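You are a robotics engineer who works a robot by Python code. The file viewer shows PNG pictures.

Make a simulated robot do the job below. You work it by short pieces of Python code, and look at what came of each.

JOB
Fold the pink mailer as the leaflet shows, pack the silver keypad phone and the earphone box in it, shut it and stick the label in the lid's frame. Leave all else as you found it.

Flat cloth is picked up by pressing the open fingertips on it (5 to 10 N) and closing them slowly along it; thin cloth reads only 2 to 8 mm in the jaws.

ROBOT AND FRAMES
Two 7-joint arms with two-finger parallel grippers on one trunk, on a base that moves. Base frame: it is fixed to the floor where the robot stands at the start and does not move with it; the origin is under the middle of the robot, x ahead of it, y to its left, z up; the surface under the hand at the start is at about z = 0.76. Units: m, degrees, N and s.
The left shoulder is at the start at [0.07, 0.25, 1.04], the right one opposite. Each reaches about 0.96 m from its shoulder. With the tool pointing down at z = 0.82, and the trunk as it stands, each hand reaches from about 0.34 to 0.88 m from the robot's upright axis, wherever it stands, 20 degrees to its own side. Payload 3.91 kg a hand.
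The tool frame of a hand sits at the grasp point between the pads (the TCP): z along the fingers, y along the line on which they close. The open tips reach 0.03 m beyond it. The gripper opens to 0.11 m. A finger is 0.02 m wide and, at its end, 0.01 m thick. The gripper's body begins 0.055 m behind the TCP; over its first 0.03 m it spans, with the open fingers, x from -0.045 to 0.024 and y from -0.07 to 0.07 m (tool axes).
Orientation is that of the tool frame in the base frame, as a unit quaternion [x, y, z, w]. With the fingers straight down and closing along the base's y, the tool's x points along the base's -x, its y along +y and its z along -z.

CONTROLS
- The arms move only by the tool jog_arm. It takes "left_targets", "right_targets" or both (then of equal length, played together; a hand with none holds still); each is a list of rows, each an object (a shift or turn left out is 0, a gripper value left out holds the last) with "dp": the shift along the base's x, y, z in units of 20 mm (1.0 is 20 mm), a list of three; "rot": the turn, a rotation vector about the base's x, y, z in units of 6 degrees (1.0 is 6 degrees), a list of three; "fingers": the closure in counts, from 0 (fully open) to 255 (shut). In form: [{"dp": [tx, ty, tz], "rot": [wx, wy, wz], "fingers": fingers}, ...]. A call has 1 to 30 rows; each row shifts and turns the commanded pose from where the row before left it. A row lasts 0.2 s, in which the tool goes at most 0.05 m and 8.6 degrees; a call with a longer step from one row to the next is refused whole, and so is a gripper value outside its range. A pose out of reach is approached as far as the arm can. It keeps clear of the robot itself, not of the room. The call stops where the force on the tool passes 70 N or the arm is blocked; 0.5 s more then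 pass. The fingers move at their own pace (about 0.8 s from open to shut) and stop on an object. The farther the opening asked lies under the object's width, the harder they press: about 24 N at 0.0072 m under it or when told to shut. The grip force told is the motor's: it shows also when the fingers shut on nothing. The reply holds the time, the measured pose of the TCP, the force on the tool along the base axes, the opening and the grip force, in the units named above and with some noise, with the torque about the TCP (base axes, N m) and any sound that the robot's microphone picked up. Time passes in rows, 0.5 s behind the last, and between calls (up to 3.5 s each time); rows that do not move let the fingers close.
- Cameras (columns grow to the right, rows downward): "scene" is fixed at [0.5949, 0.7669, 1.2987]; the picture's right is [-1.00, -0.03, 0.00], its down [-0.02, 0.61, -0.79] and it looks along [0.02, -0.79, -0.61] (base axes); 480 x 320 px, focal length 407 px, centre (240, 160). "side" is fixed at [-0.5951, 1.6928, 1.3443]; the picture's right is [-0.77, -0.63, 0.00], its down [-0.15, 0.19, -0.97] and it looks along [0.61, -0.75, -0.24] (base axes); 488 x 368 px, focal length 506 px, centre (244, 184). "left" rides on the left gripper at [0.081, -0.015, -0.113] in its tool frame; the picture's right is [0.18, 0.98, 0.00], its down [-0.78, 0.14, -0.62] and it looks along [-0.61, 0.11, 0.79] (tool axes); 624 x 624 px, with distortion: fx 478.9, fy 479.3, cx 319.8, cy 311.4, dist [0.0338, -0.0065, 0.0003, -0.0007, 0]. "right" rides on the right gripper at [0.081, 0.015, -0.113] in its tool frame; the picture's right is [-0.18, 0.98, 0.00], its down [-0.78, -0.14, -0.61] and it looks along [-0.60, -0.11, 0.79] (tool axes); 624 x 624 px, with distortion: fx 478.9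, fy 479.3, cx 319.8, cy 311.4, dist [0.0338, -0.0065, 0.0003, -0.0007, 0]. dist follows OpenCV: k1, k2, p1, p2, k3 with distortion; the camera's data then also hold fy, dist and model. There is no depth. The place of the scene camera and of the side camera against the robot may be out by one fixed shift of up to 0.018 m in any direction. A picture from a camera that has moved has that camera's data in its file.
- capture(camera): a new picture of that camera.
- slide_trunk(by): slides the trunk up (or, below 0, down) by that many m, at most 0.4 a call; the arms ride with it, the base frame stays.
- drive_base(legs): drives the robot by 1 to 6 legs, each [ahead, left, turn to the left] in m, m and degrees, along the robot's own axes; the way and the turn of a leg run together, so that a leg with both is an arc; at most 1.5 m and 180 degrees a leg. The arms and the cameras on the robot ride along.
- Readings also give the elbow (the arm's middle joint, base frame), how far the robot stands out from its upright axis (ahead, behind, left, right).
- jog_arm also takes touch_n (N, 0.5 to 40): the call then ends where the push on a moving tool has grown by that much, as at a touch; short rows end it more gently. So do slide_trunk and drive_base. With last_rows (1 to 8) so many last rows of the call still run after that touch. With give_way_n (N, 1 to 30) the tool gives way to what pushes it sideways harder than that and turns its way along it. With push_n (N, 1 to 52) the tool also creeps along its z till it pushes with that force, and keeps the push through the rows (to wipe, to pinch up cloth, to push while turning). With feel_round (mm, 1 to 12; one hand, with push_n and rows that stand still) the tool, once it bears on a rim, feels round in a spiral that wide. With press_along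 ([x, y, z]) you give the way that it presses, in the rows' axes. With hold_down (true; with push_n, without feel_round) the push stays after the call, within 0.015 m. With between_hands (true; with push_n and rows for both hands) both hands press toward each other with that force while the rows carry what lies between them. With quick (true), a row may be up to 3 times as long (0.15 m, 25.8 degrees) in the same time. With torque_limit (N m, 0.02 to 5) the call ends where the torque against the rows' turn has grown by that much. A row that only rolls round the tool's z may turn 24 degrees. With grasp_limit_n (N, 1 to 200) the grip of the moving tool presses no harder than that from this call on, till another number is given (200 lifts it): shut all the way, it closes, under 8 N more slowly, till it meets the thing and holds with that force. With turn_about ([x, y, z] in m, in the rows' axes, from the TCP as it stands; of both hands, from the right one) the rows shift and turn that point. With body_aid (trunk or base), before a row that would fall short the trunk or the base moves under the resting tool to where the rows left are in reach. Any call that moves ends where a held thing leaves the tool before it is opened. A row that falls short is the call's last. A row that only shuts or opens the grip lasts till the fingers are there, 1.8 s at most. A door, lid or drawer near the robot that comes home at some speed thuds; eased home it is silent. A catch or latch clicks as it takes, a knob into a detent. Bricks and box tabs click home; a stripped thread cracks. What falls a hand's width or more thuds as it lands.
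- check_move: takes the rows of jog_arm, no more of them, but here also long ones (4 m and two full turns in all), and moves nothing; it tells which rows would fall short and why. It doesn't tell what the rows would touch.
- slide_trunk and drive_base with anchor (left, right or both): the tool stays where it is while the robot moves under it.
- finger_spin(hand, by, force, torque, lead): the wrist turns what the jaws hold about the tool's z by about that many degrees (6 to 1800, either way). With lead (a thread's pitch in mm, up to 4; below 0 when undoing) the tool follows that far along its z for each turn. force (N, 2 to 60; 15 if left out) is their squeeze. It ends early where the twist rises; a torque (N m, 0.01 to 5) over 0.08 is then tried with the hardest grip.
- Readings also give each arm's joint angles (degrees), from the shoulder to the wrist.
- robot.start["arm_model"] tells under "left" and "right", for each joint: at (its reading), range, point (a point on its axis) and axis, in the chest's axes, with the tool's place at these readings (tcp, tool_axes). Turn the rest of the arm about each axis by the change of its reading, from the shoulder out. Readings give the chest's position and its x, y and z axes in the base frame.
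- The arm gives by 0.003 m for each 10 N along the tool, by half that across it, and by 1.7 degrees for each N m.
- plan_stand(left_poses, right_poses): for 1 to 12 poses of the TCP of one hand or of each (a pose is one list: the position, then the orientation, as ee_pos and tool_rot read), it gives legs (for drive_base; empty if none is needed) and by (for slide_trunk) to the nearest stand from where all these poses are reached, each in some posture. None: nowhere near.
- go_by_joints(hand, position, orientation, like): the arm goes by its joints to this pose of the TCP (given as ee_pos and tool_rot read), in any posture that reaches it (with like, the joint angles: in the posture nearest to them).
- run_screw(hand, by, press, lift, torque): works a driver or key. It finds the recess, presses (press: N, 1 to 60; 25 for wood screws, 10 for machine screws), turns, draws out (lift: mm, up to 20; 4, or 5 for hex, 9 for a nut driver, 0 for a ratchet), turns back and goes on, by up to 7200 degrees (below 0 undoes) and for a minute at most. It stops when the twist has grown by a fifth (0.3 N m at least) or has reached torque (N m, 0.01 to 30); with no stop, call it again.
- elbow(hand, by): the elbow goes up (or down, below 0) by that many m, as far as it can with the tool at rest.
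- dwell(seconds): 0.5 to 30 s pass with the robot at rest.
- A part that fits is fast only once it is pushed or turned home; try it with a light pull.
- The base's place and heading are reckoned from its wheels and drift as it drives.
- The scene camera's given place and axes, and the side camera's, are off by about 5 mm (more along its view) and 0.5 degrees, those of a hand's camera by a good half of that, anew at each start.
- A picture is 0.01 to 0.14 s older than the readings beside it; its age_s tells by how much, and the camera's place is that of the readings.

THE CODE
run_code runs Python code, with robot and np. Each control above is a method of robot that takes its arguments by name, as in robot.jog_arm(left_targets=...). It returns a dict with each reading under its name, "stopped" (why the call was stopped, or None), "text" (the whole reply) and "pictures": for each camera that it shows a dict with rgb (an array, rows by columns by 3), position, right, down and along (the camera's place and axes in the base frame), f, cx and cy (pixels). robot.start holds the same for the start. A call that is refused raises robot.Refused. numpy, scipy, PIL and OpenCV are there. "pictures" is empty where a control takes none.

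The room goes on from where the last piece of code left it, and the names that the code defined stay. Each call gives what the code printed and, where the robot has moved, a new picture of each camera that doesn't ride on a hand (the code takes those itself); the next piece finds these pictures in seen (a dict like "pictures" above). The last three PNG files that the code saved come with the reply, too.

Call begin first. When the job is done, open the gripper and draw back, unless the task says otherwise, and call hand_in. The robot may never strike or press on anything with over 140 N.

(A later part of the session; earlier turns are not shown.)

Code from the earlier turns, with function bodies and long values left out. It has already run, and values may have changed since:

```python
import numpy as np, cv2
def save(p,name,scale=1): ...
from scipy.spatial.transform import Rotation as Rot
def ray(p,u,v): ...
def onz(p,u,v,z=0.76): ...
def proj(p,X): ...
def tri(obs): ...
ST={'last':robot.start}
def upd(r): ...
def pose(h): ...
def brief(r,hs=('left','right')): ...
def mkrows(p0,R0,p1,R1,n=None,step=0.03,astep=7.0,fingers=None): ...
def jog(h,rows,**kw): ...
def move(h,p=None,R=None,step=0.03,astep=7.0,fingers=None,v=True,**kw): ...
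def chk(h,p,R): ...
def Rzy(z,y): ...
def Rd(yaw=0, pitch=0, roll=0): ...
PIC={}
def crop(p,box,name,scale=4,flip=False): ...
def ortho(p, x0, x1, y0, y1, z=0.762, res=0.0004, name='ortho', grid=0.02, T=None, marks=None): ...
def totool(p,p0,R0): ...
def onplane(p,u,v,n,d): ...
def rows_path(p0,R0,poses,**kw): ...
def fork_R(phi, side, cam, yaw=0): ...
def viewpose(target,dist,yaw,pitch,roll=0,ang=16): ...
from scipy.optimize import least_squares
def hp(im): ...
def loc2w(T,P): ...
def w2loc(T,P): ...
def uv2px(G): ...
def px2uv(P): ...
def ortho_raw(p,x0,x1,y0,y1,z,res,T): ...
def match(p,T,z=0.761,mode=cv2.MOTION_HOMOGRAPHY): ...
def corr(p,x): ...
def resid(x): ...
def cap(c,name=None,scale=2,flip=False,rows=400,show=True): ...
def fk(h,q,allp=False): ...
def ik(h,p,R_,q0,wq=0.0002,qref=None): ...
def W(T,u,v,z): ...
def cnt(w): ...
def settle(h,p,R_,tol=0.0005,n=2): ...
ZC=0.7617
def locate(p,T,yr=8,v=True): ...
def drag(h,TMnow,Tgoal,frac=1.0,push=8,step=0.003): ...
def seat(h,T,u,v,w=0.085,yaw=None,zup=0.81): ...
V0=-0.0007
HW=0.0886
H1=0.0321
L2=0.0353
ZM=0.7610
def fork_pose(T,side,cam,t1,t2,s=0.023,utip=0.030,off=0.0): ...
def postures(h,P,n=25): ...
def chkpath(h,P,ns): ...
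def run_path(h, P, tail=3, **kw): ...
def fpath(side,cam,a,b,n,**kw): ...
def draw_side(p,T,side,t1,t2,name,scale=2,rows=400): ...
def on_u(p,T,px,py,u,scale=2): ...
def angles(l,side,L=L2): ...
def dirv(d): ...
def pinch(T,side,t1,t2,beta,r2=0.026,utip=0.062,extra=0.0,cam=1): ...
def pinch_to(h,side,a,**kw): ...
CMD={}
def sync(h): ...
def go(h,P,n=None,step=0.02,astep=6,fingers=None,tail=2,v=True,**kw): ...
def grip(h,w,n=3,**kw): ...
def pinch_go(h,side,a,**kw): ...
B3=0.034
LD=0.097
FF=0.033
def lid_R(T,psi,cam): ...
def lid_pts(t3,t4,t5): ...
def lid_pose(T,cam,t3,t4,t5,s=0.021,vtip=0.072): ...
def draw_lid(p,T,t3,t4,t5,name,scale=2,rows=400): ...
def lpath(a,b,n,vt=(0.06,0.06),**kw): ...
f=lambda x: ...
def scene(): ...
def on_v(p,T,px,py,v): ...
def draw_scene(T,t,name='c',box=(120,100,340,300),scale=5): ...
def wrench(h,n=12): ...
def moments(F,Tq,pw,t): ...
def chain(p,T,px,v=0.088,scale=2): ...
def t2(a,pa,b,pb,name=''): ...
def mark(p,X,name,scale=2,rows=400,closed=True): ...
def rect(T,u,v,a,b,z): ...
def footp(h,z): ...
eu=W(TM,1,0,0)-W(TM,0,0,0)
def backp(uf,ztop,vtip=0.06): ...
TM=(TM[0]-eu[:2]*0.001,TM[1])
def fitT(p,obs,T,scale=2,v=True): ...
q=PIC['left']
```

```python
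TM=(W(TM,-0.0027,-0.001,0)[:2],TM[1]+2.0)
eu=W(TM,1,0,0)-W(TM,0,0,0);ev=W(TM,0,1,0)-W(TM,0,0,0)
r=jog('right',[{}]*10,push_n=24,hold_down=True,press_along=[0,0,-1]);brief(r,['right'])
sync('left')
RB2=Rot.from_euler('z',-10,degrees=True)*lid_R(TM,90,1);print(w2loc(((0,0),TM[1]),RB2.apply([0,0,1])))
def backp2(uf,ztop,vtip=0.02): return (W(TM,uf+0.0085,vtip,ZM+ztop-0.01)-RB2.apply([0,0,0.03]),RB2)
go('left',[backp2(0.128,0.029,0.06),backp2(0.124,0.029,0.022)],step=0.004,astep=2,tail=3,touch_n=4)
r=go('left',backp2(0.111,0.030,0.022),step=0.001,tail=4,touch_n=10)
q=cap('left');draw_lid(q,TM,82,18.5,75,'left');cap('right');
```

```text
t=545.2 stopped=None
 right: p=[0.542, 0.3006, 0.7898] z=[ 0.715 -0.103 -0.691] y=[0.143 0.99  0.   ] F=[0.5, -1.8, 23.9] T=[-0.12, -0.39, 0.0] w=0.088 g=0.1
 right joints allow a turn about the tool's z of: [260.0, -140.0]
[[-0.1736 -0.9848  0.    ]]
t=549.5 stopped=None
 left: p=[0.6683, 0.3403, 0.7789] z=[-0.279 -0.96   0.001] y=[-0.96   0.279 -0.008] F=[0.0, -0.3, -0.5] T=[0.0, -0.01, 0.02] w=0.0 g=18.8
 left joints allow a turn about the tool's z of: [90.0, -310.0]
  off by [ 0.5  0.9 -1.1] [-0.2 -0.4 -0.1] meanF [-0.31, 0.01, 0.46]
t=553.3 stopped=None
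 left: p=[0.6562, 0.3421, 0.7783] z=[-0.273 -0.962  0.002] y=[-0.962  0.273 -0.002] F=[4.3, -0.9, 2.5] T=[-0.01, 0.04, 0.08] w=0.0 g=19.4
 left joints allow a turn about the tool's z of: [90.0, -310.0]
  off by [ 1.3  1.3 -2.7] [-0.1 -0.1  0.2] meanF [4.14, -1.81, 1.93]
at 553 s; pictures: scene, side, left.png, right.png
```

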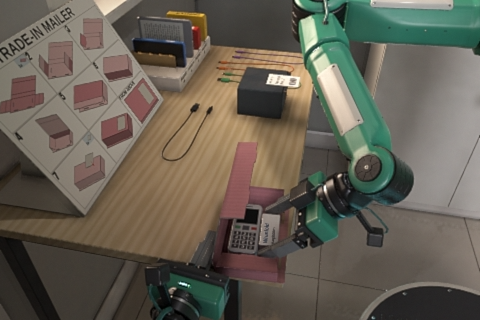

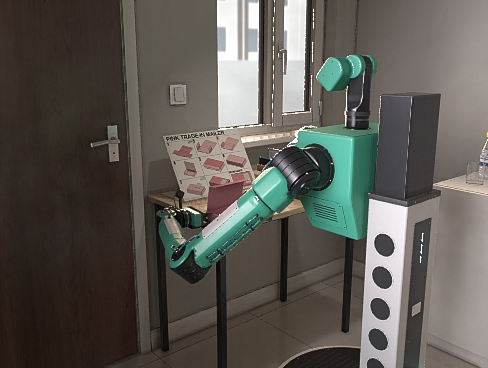

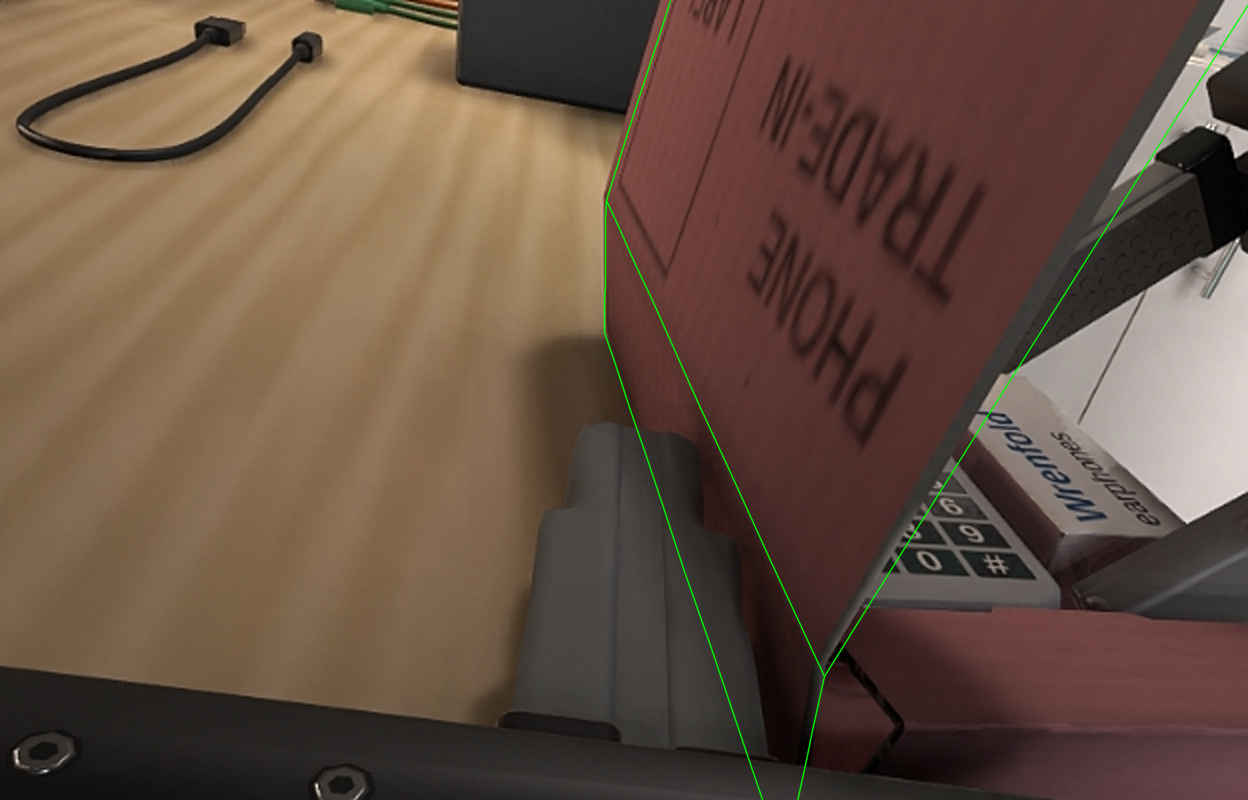

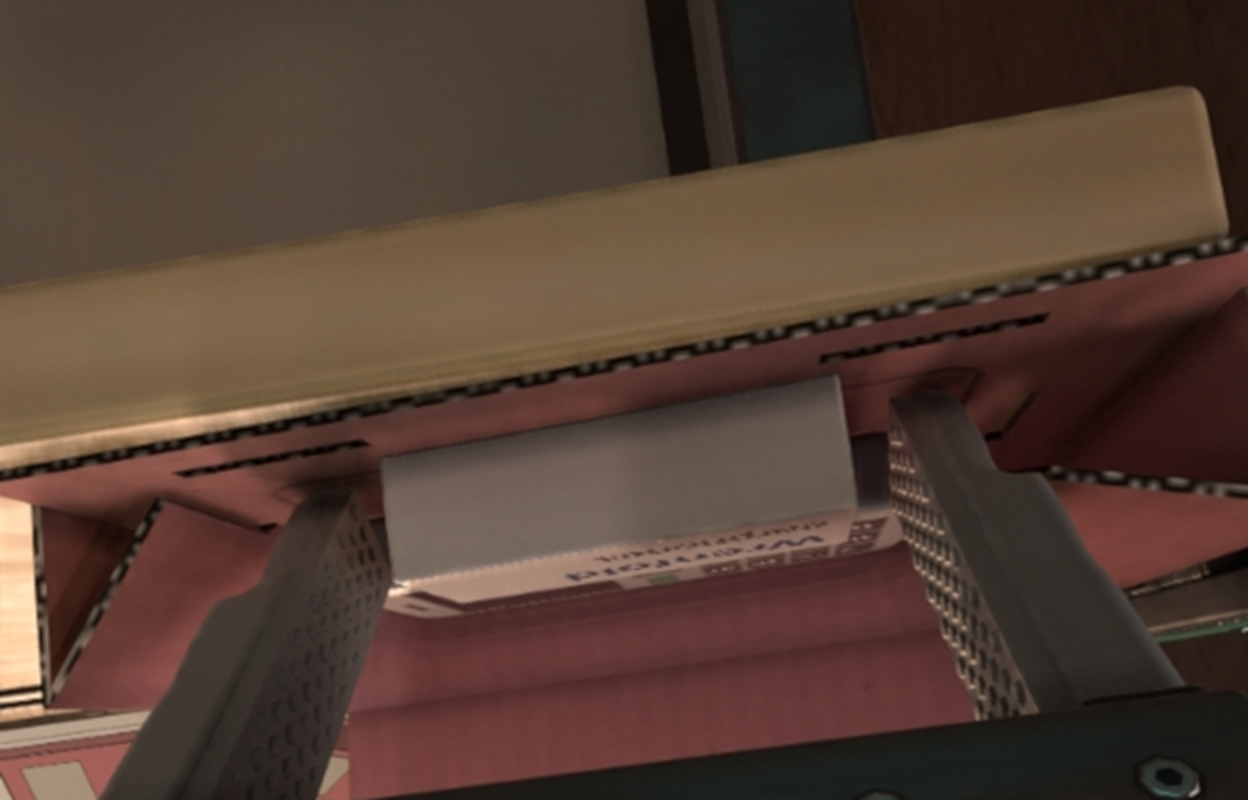

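```python
r=jog('right',[{}]*10,push_n=15,hold_down=True,press_along=[0,0,-1]);brief(r,['right'])
CMD['left']=(CMD['left'][0]-[0,0,0.002],CMD['left'][1])
r=go('left',backp2(0.1045,0.030,0.022),step=0.0007,tail=4,touch_n=5)
print(w2loc(TM,pose('left')[0]+RB2.apply([0,0,0.03]))-[0.0085,0,0])
q=cap('left');draw_lid(q,TM,90,18.5,75,'left');draw_scene(TM,(90,18.5,75));
```

```text
t=555.5 stopped=None
 right: p=[0.5423, 0.3001, 0.79] z=[ 0.711 -0.1   -0.696] y=[0.14  0.99  0.001] F=[-0.5, 0.0, 17.1] T=[-0.08, -0.2, 0.05] w=0.088 g=0.0
 right joints allow a turn about the tool's z of: [260.0, -140.0]
t=558.5 stopped=None
 left: p=[0.6506, 0.3424, 0.78] z=[-0.274 -0.962 -0.003] y=[-0.962  0.274 -0.003] F=[4.3, 0.5, -3.4] T=[0.07, -0.06, 0.09] w=0.0 g=18.7
 left joints allow a turn about the tool's z of: [90.0, -310.0]
  off by [ 2.1  1.  -1. ] [ 0.1 -0.2  0.2] meanF [3.78, -0.07, -3.44]
[[0.1065 0.0232 0.78  ]]
at 559 s; pictures: scene, side, left.png, c.png
```

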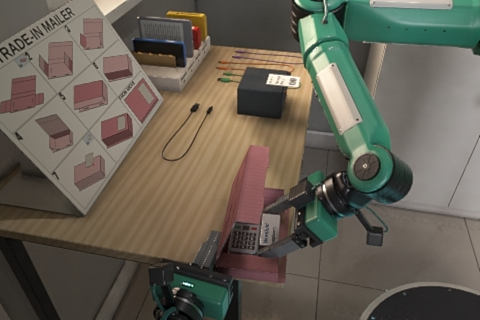

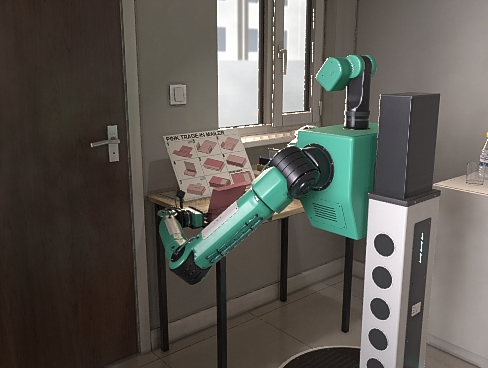

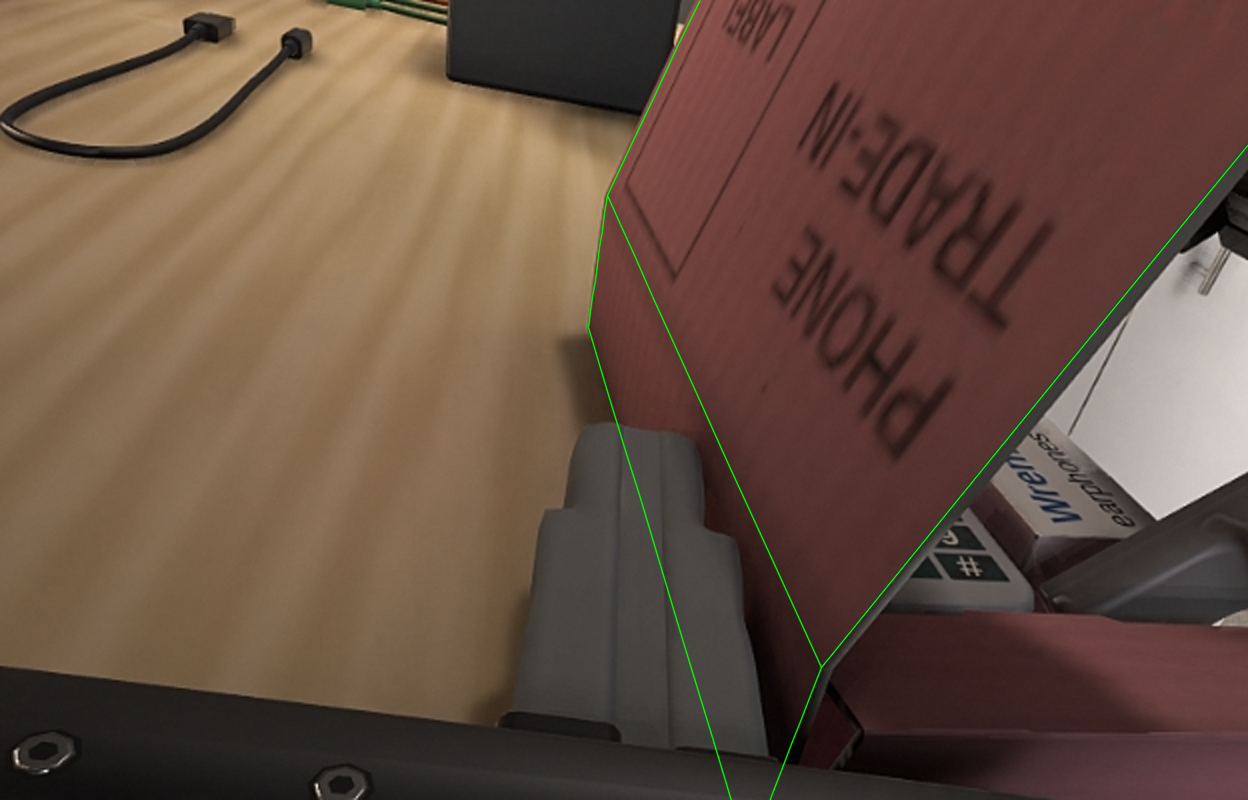

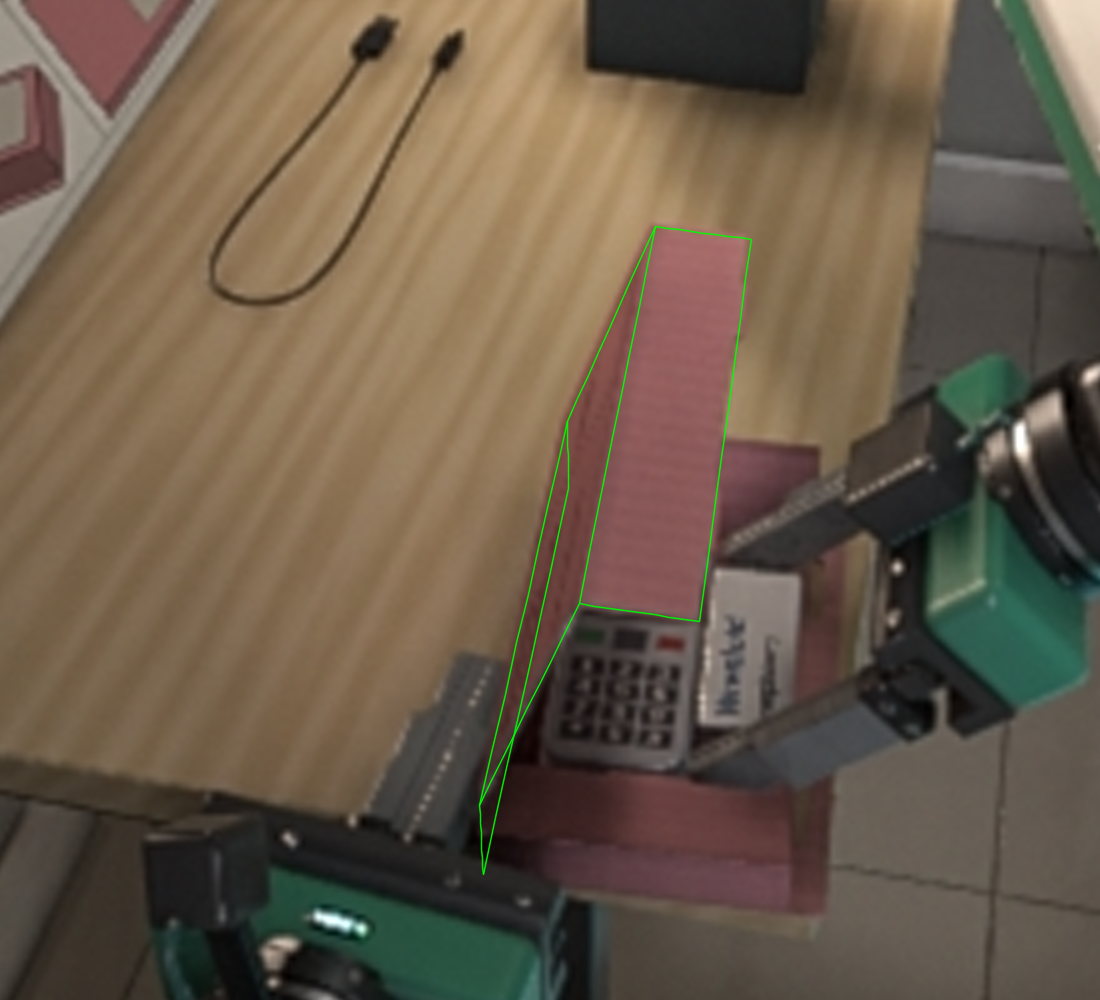

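```python
print(HW,H1,L2,V0,ZM,ZC,B3,LD,FF)
p=scene();crop(p,(100,80,360,320),'c',4)
cap('left');cap('right')
```

```text
0.0886 0.0321 0.0353 -0.0007 0.761 0.7617 0.034 0.097 0.033
at 559 s; pictures: c.png, left.png, right.png
```

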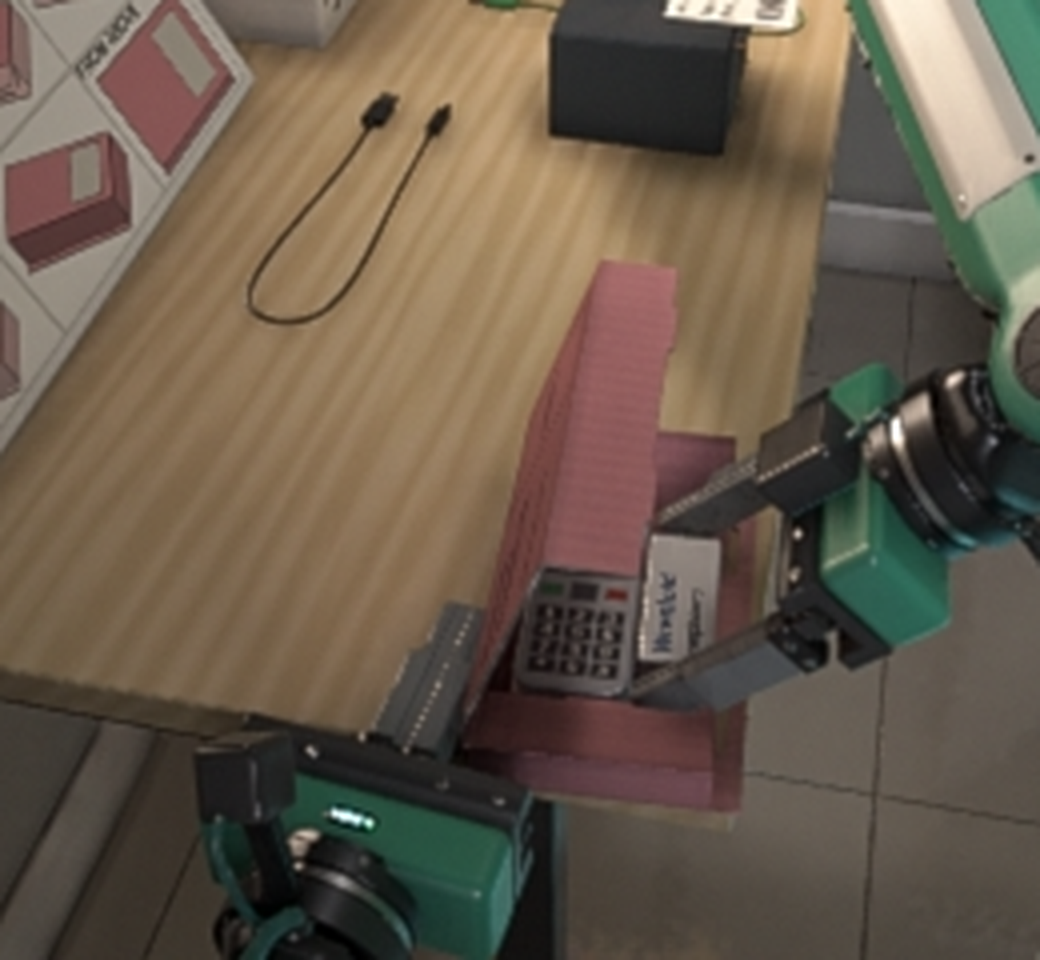

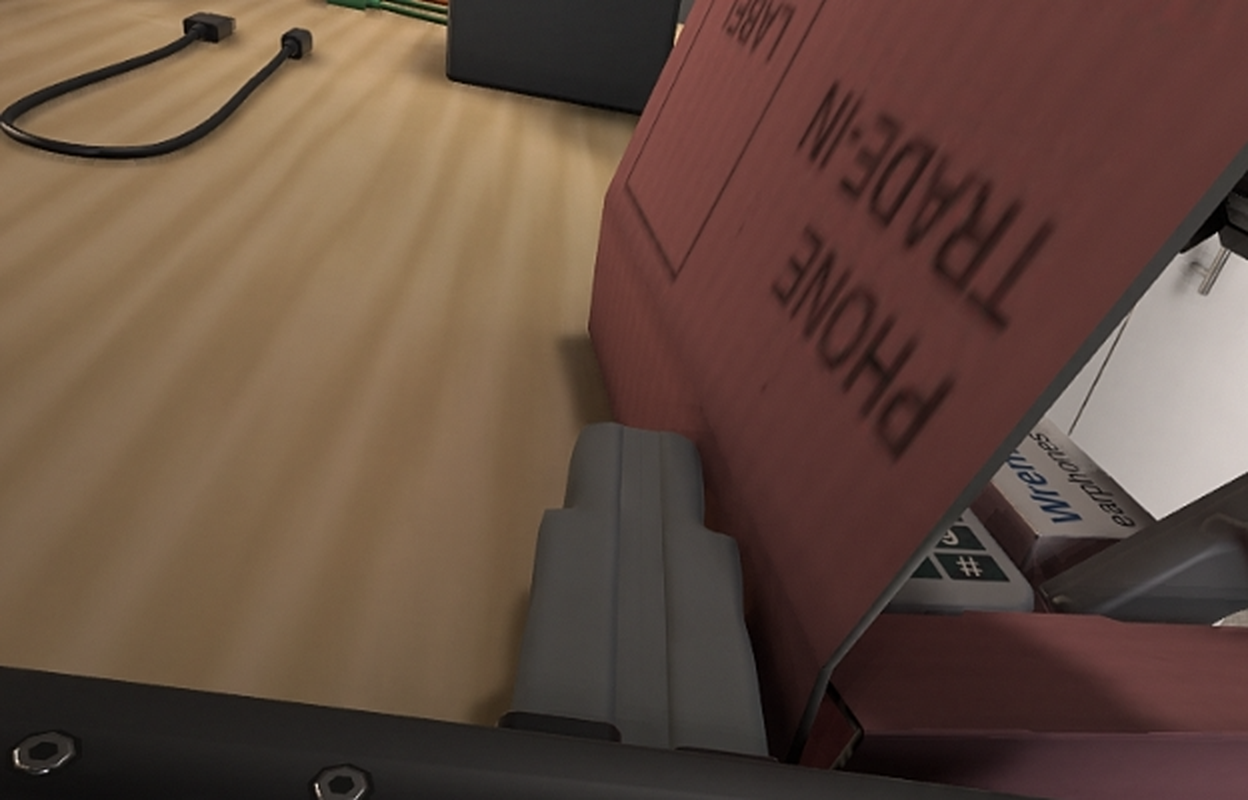

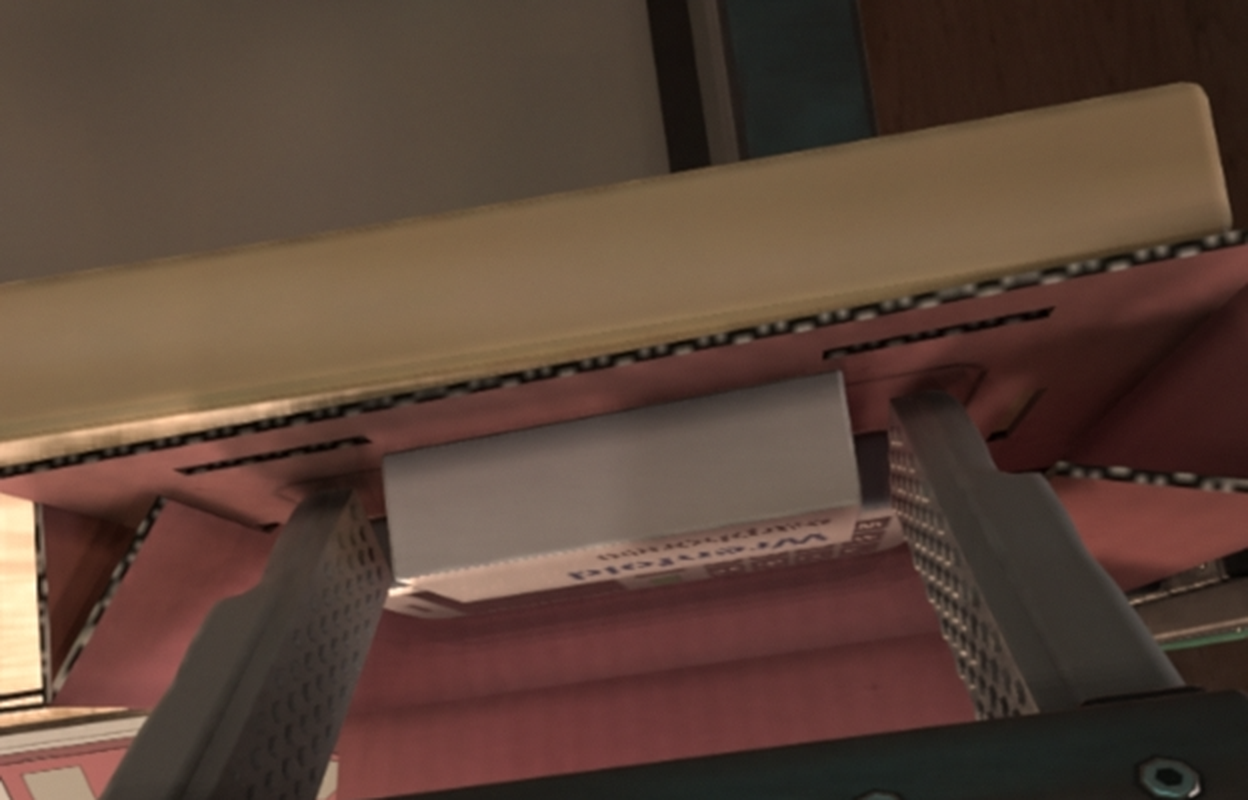

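```python
CMD['left']=pose('left')
go('left',backp2(0.120,0.03,0.022),n=5)
go('left',backp2(0.140,0.035,0.022),n=2)
go('left',backp2(0.145,0.06,0.14),step=0.025)
p=draw_scene(TM,(78,18.5,75));cap('left')
print(ST['last']['text'])
```

```text
t=560.3 stopped=None
 left: p=[0.6638, 0.339, 0.7827] z=[-0.278 -0.961  0.003] y=[-0.961  0.278  0.003] F=[0.3, -0.4, -0.6] T=[0.02, 0.0, 0.0] w=0.0 g=19.3
 left joints allow a turn about the tool's z of: [90.0, -310.0]
  off by [-0.1 -0.8  1.7] [-0.1  0.2 -0.1] meanF [0.44, -0.16, 0.3]
t=561.2 stopped=None
 left: p=[0.6821, 0.337, 0.7889] z=[-0.278 -0.961  0.003] y=[-0.961  0.278  0.003] F=[-0.2, 0.3, -0.4] T=[-0.03, -0.01, -0.01] w=0.0 g=18.4
 left joints allow a turn about the tool's z of: [90.0, -310.0]
  off by [-1.7 -0.7  2.9] [-0.1  0.2 -0.1] meanF [0.38, -0.13, -0.04]
t=562.8 stopped=None
 left: p=[0.7008, 0.4545, 0.8135] z=[-0.278 -0.961  0.003] y=[-0.961  0.278  0.003] F=[0.3, -0.5, 0.1] T=[0.0, -0.01, 0.01] w=0.0 g=18.8
 left joints allow a turn about the tool's z of: [90.0, -290.0]
  off by [-0.4  0.   2.5] [-0.1  0.2 -0.1] meanF [0.26, 0.4, 0.14]
t: 562.8
left_ee_pos: [0.7008, 0.4545, 0.8135]
left_tool_rot: [0.425, -0.564, 0.425, 0.567]
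left_contact_force: [0.3, -0.5, 0.1]
left_mean force: [0.26, 0.4, 0.14]
left_torque: [0.0, -0.01, 0.01]
left_width: 0.0
left_gripper_force: 18.8
left_joint angles: [39.1, 39.4, -33.5, 71.9, -40.7, 84.7, -86.7]
left_elbow: [0.3987, 0.7553, 0.8071]
right_ee_pos: [0.5423, 0.3001, 0.7901]
right_tool_rot: [0.065, 0.918, -0.027, 0.389]
right_contact_force: [0.1, 1.5, 14.0]
right_mean force: [-0.19, 0.3, 15.04]
right_still pressing with: 15
right_torque: [-0.02, -0.2, -0.02]
right_width: 0.088
right_gripper_force: 0.1
right_joint angles: [89.4, 5.8, -108.7, 116.2, -141.4, 92.5, -63.9]
right_elbow: [0.4614, -0.0319, 1.0339]
left joints allow a turn about the tool's z of: [90.0, -290.0]
trunk travel left (down, up): [-0.477, 0.463]
robot x, y, heading: [0.0413, 0.3128, -9.1]
stands out: [0.695, 0.29, 0.58, 0.349]
chest position: [0.0437, 0.3145, 1.0413]
chest axes: [[0.9869, -0.1615, -0.0029], [0.1615, 0.9869, -0.0012], [0.003, 0.0008, 1.0]]
at 563 s; pictures: scene, side, c.png, left.png
```

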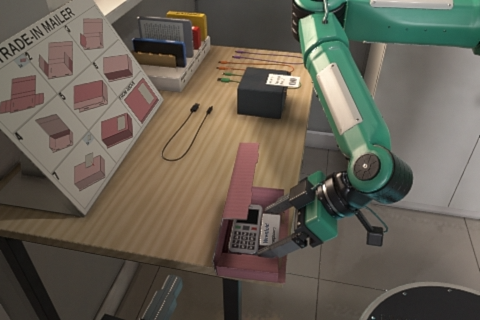

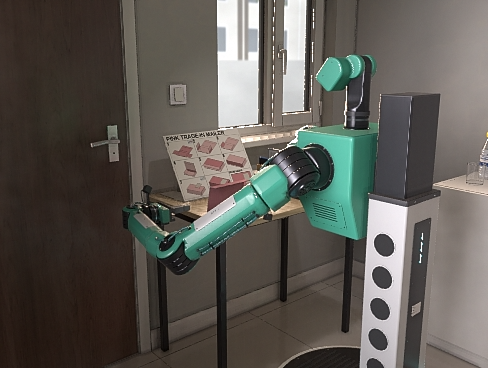

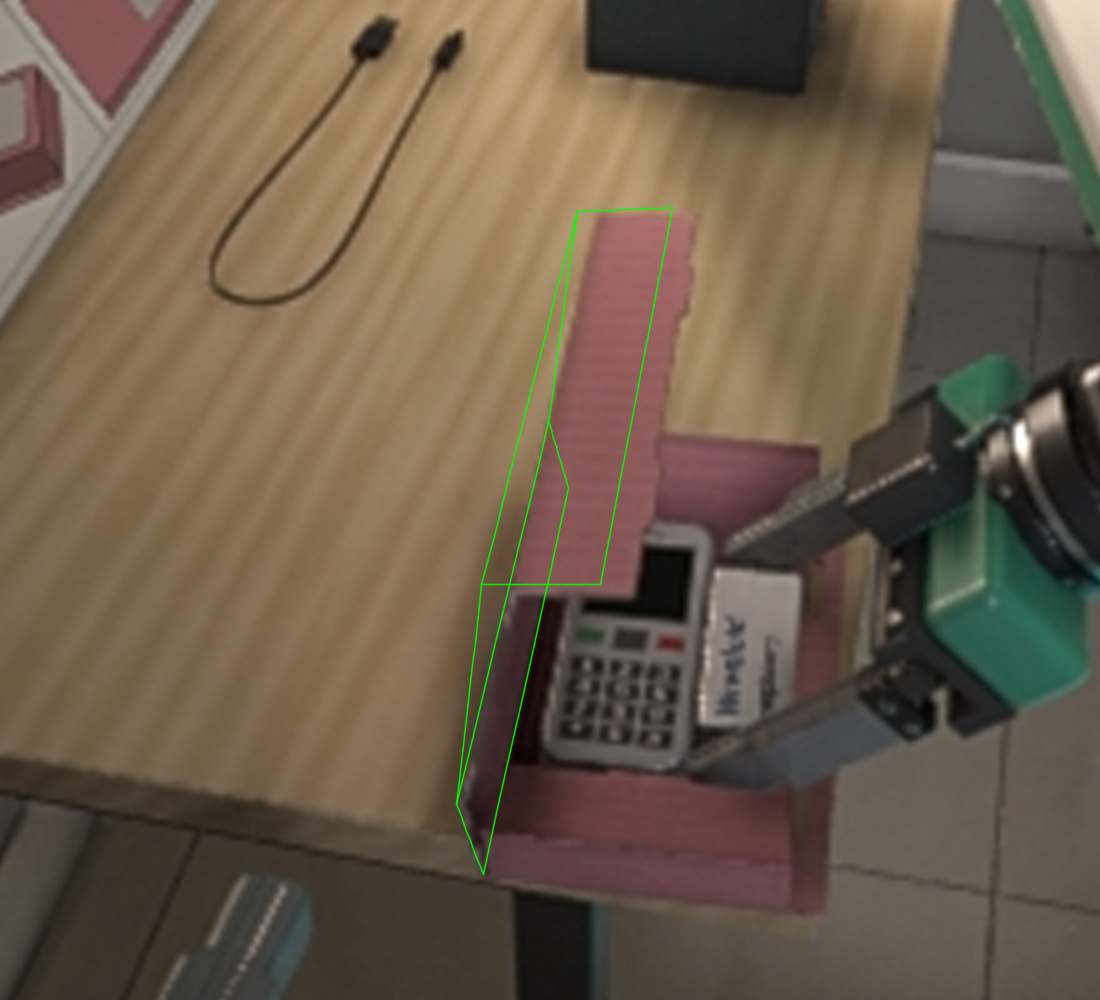

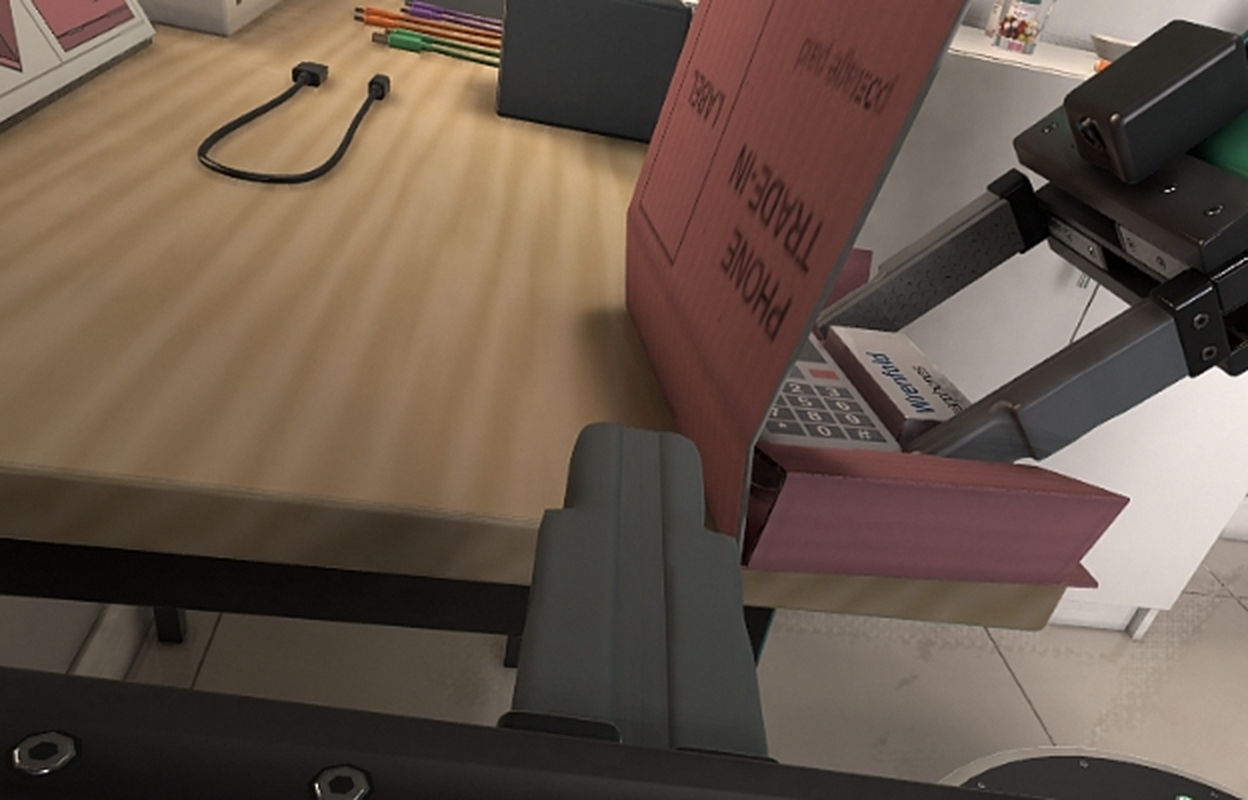

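```python
pr,Rr=pose('right');CMD['right']=(pr,Rr)
go('right',(pr+[0,0,0.006],Rr),n=2)
go('right',(pr+[0,0,0.006]-Rr.apply([0,0,0.07]),Rr),step=0.02)
p=draw_scene(TM,(82,18.5,75))
PP=[(W(TM,-0.06,0.09,0.79),fork_R(60,1,1,TM[1]))]+[pinch(TM,1,*a,utip=0.058)[:2] for a in [(71,117,44,.0205),(82,124,56,.0205),(89,150,74,.0205)]]
L=[list(p_)+list(R_.as_quat()) for p_,R_ in PP]
print(robot.plan_stand(left_poses=L)['text'])
RH=Rd(TM[1]+25,45)
PH=W(TM,0.022,-0.051,ZC+0.007)-RH.apply([0,0,0.03])
print(robot.plan_stand(left_poses=L,right_poses=[list(PH)+list(RH.as_quat())])['text'])
chkpath('left',[(W(TM,0.1,0.2,0.82),pose('left')[1]),(W(TM,-0.06,0.2,0.82),PP[0][1])]+PP,[3,12,4,4,3,3])
chkpath('right',[(PH+[0,0,0.04],RH),(PH,RH)],[6,3])
```

```text
t=563.6 stopped=None
 right: p=[0.5421, 0.2999, 0.7905] z=[ 0.703 -0.102 -0.704] y=[ 0.143  0.99  -0.001] F=[0.6, 2.0, 1.9] T=[0.02, -0.04, -0.01] w=0.0881 g=0.1
 right joints allow a turn about the tool's z of: [260.0, -140.0]
  off by [-0.2 -0.2 -5.6] [-0.   0.7 -0.1] meanF [-0.02, 0.63, 1.89]
t=565.0 stopped=None
 right: p=[0.4905, 0.3073, 0.8398] z=[ 0.702 -0.101 -0.705] y=[ 0.141  0.99  -0.002] F=[-0.6, -0.6, -0.1] T=[-0.01, -0.01, 0.01] w=0.088 g=0.1
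 right joints allow a turn about the tool's z of: [250.0, -140.0]
  off by [-2.   0.2 -5. ] [-0.1  0.8 -0. ] meanF [-0.32, -0.41, 0.16]
legs: []
by: 0.0
legs: []
by: 0.0
29 left hand would fall short: row 15 (row 15: joint 4 at its end (1 is at the shoulder); short by 0.015 m and 9.0 degrees; another posture of the arm reaches the last pose; with body_aid the robot looks for a place from which the rows are in reach)
9 every row is in reach
at 565 s; pictures: scene, side, c.png
```

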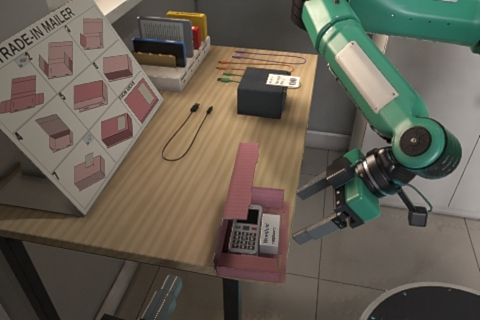

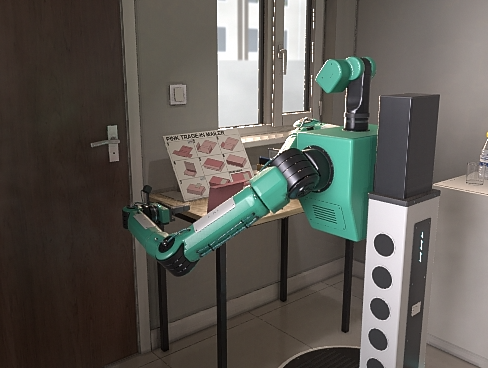

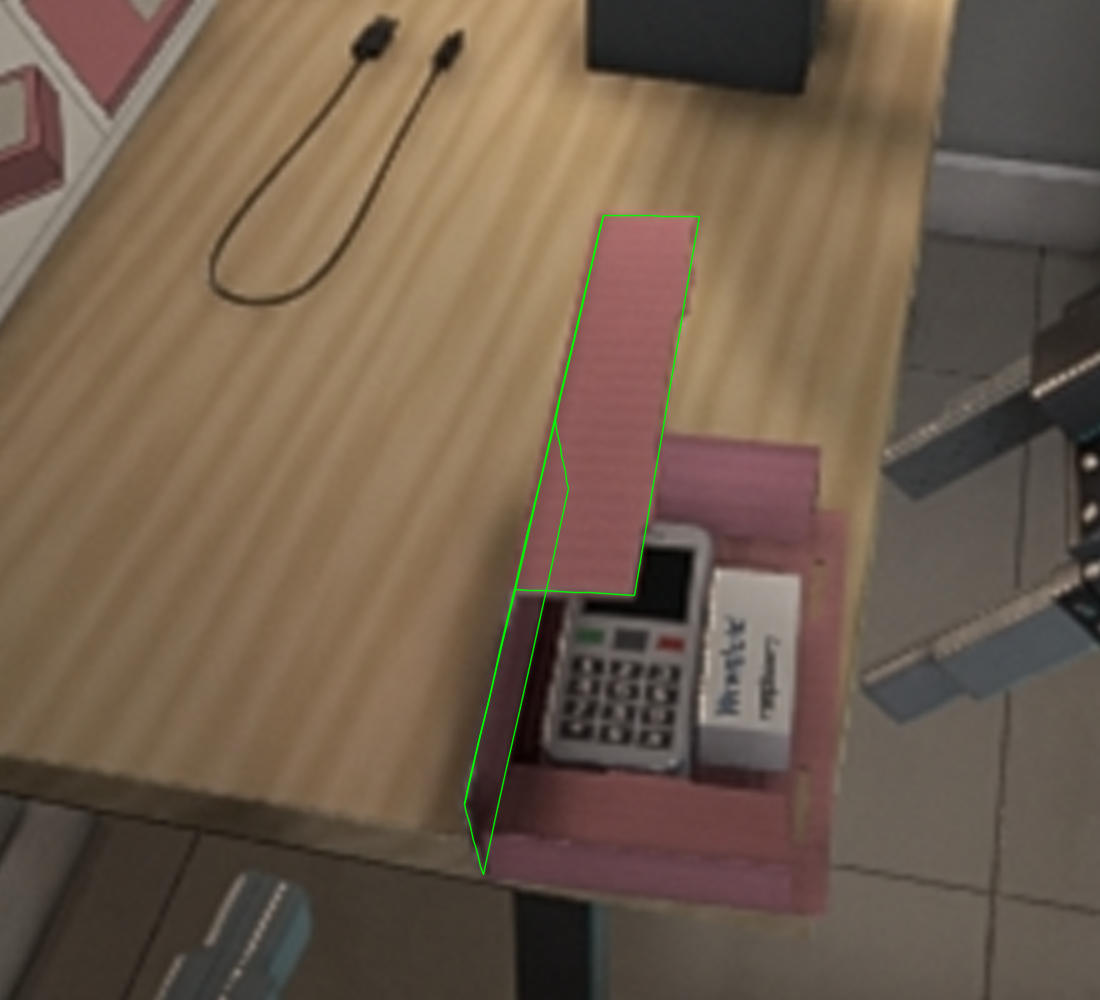

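```python
sync('left')
go('left',(W(TM,0.13,0.21,0.83),None),step=0.03)
r=upd(robot.drive_base(legs=[[-0.11,0,0]]));brief(r)
sync('left');sync('right')
chkpath('left',[(W(TM,-0.07,0.2,0.82),PP[0][1])]+PP,[14,4,4,3,3])
chkpath('right',[(PH+[0,0,0.04],RH),(PH,RH)],[8,3])
print(r['text'])
```

```text
t=566.3 stopped=None
 left: p=[0.6747, 0.4977, 0.828] z=[-0.277 -0.961  0.003] y=[-0.961  0.277  0.006] F=[0.5, -0.5, 1.0] T=[0.01, 0.03, 0.02] w=0.0 g=18.7
 left joints allow a turn about the tool's z of: [100.0, -290.0]
  off by [-2.2 -0.1 -2. ] [ 0.2 -0.1  0.1] meanF [-0.53, 0.43, 0.13]
t=567.9 stopped=None
 left: p=[0.5622, 0.5168, 0.8306] z=[-0.275 -0.961  0.003] y=[-0.961  0.275  0.004] F=[0.7, 0.8, -0.4] T=[0.03, 0.02, 0.01] w=0.0 g=18.4
 right: p=[0.3801, 0.3261, 0.8396] z=[ 0.704 -0.099 -0.704] y=[ 0.139  0.99  -0.001] F=[-0.1, -0.4, 0.7] T=[-0.01, 0.04, -0.02] w=0.088 g=0.1
28 left hand would fall short: row 22, 24, 25, 26 (row 22: the arm would meet the other arm; short by 0.02 m and 4.0 degrees; the last pose is in reach with the trunk moved by 0.05 m; with body_aid the robot looks for a place from which the rows are in reach)
11 every row is in reach
t: 567.9
left_ee_pos: [0.5622, 0.5168, 0.8306]
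left_tool_rot: [0.426, -0.563, 0.425, 0.566]
left_contact_force: [0.7, 0.8, -0.4]
left_torque: [0.03, 0.02, 0.01]
left_width: 0.0
left_gripper_force: 18.4
left_joint angles: [35.3, 45.7, -30.2, 78.0, -37.3, 85.5, -85.2]
left_elbow: [0.2612, 0.8161, 0.8151]
right_ee_pos: [0.3801, 0.3261, 0.8396]
right_tool_rot: [0.064, 0.921, -0.027, 0.384]
right_contact_force: [-0.1, -0.4, 0.7]
right_torque: [-0.01, 0.04, -0.02]
right_width: 0.088
right_gripper_force: 0.1
right_joint angles: [94.5, 4.1, -103.8, 124.2, -133.1, 99.6, -59.7]
right_elbow: [0.3519, 0.0027, 1.0658]
trunk travel left (down, up): [-0.472, 0.468]
robot x, y, heading: [-0.0671, 0.3288, -9.3]
stands out: [0.664, 0.29, 0.613, 0.338]
chest position: [-0.0674, 0.3323, 1.0373]
chest axes: [[0.987, -0.1607, -0.0031], [0.1607, 0.987, -0.0016], [0.0033, 0.0011, 1.0]]
at 569 s; pictures: scene, side
```

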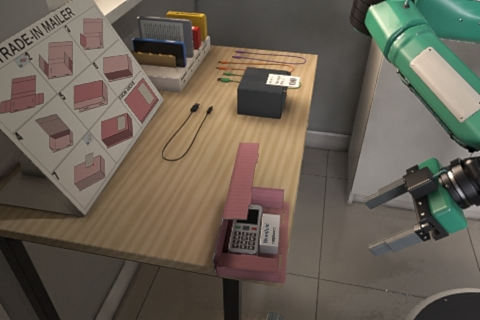

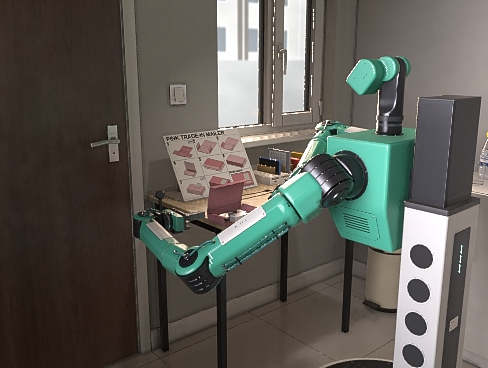

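```python
go('right',(PH+[0,0,0.01]-RH.apply([0,0,0.06]),RH),step=0.025,fingers=cnt(0.06))
chkpath('left',[(W(TM,-0.07,0.2,0.82),PP[0][1])]+PP[:1],[14,4])
go('left',[(W(TM,-0.07,0.2,0.82),PP[0][1]),PP[0]],step=0.025,astep=7,fingers=cnt(0.06),tail=4)
pl=cap('left',show=False);pr_=cap('right',show=False)
FL=[[W(TM,0,V0+HW,ZC),W(TM,0,V0-HW,ZC),W(TM,0.1065,V0-HW,ZC),W(TM,0.1065,V0+HW,ZC)]]+[[W(TM,0.007,s*0.033,ZC),W(TM,0.007,s*0.063,ZC),W(TM,0.011,s*0.063,ZC),W(TM,0.011,s*0.033,ZC)] for s in (1,-1)]+[[W(TM,0.043,s*0.067,ZC),W(TM,0.073,s*0.067,ZC),W(TM,0.073,s*0.0715,ZC),W(TM,0.043,s*0.0715,ZC)] for s in (1,-1)]
def FLp(T): return [[W(T,0,V0+HW,ZC),W(T,0,V0-HW,ZC),W(T,0.1065,V0-HW,ZC),W(T,0.1065,V0+HW,ZC)]]+[[W(T,0.007,s*0.033,ZC),W(T,0.007,s*0.063,ZC),W(T,0.011,s*0.063,ZC),W(T,0.011,s*0.033,ZC)] for s in (1,-1)]+[[W(T,0.043,s*0.067,ZC),W(T,0.073,s*0.067,ZC),W(T,0.073,s*0.0715,ZC),W(T,0.043,s*0.0715,ZC)] for s in (1,-1)]
mark(pl,FLp(TM),'left');mark(pr_,FLp(TM),'right')
```

```text
t=570.9 stopped=None
 right: p=[0.4791, 0.2306, 0.844] z=[ 0.671  0.224 -0.707] y=[-0.318  0.948 -0.001] F=[0.0, -0.1, -0.2] T=[-0.01, 0.01, 0.01] w=0.061 g=0.1
 right joints allow a turn about the tool's z of: [330.0, -120.0]
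  off by [-2.6  1.6  1.7] [-0.1 -0.  -0.4] meanF [0.12, 0.1, 0.09]
18 every row is in reach
t=576.6 stopped=None
 left: p=[0.476, 0.3998, 0.7902] z=[ 0.994 -0.108  0.003] y=[-0.094 -0.861  0.5  ] F=[1.0, 0.8, -0.6] T=[0.01, -0.01, 0.0] w=0.0599 g=0.1
 left joints allow a turn about the tool's z of: [160.0, -100.0]
  off by [0.7 1.2 0.2] [-0.  -0.1 -0.1] meanF [-0.04, -0.16, -0.04]
at 577 s; pictures: scene, side, left.png, right.png
```

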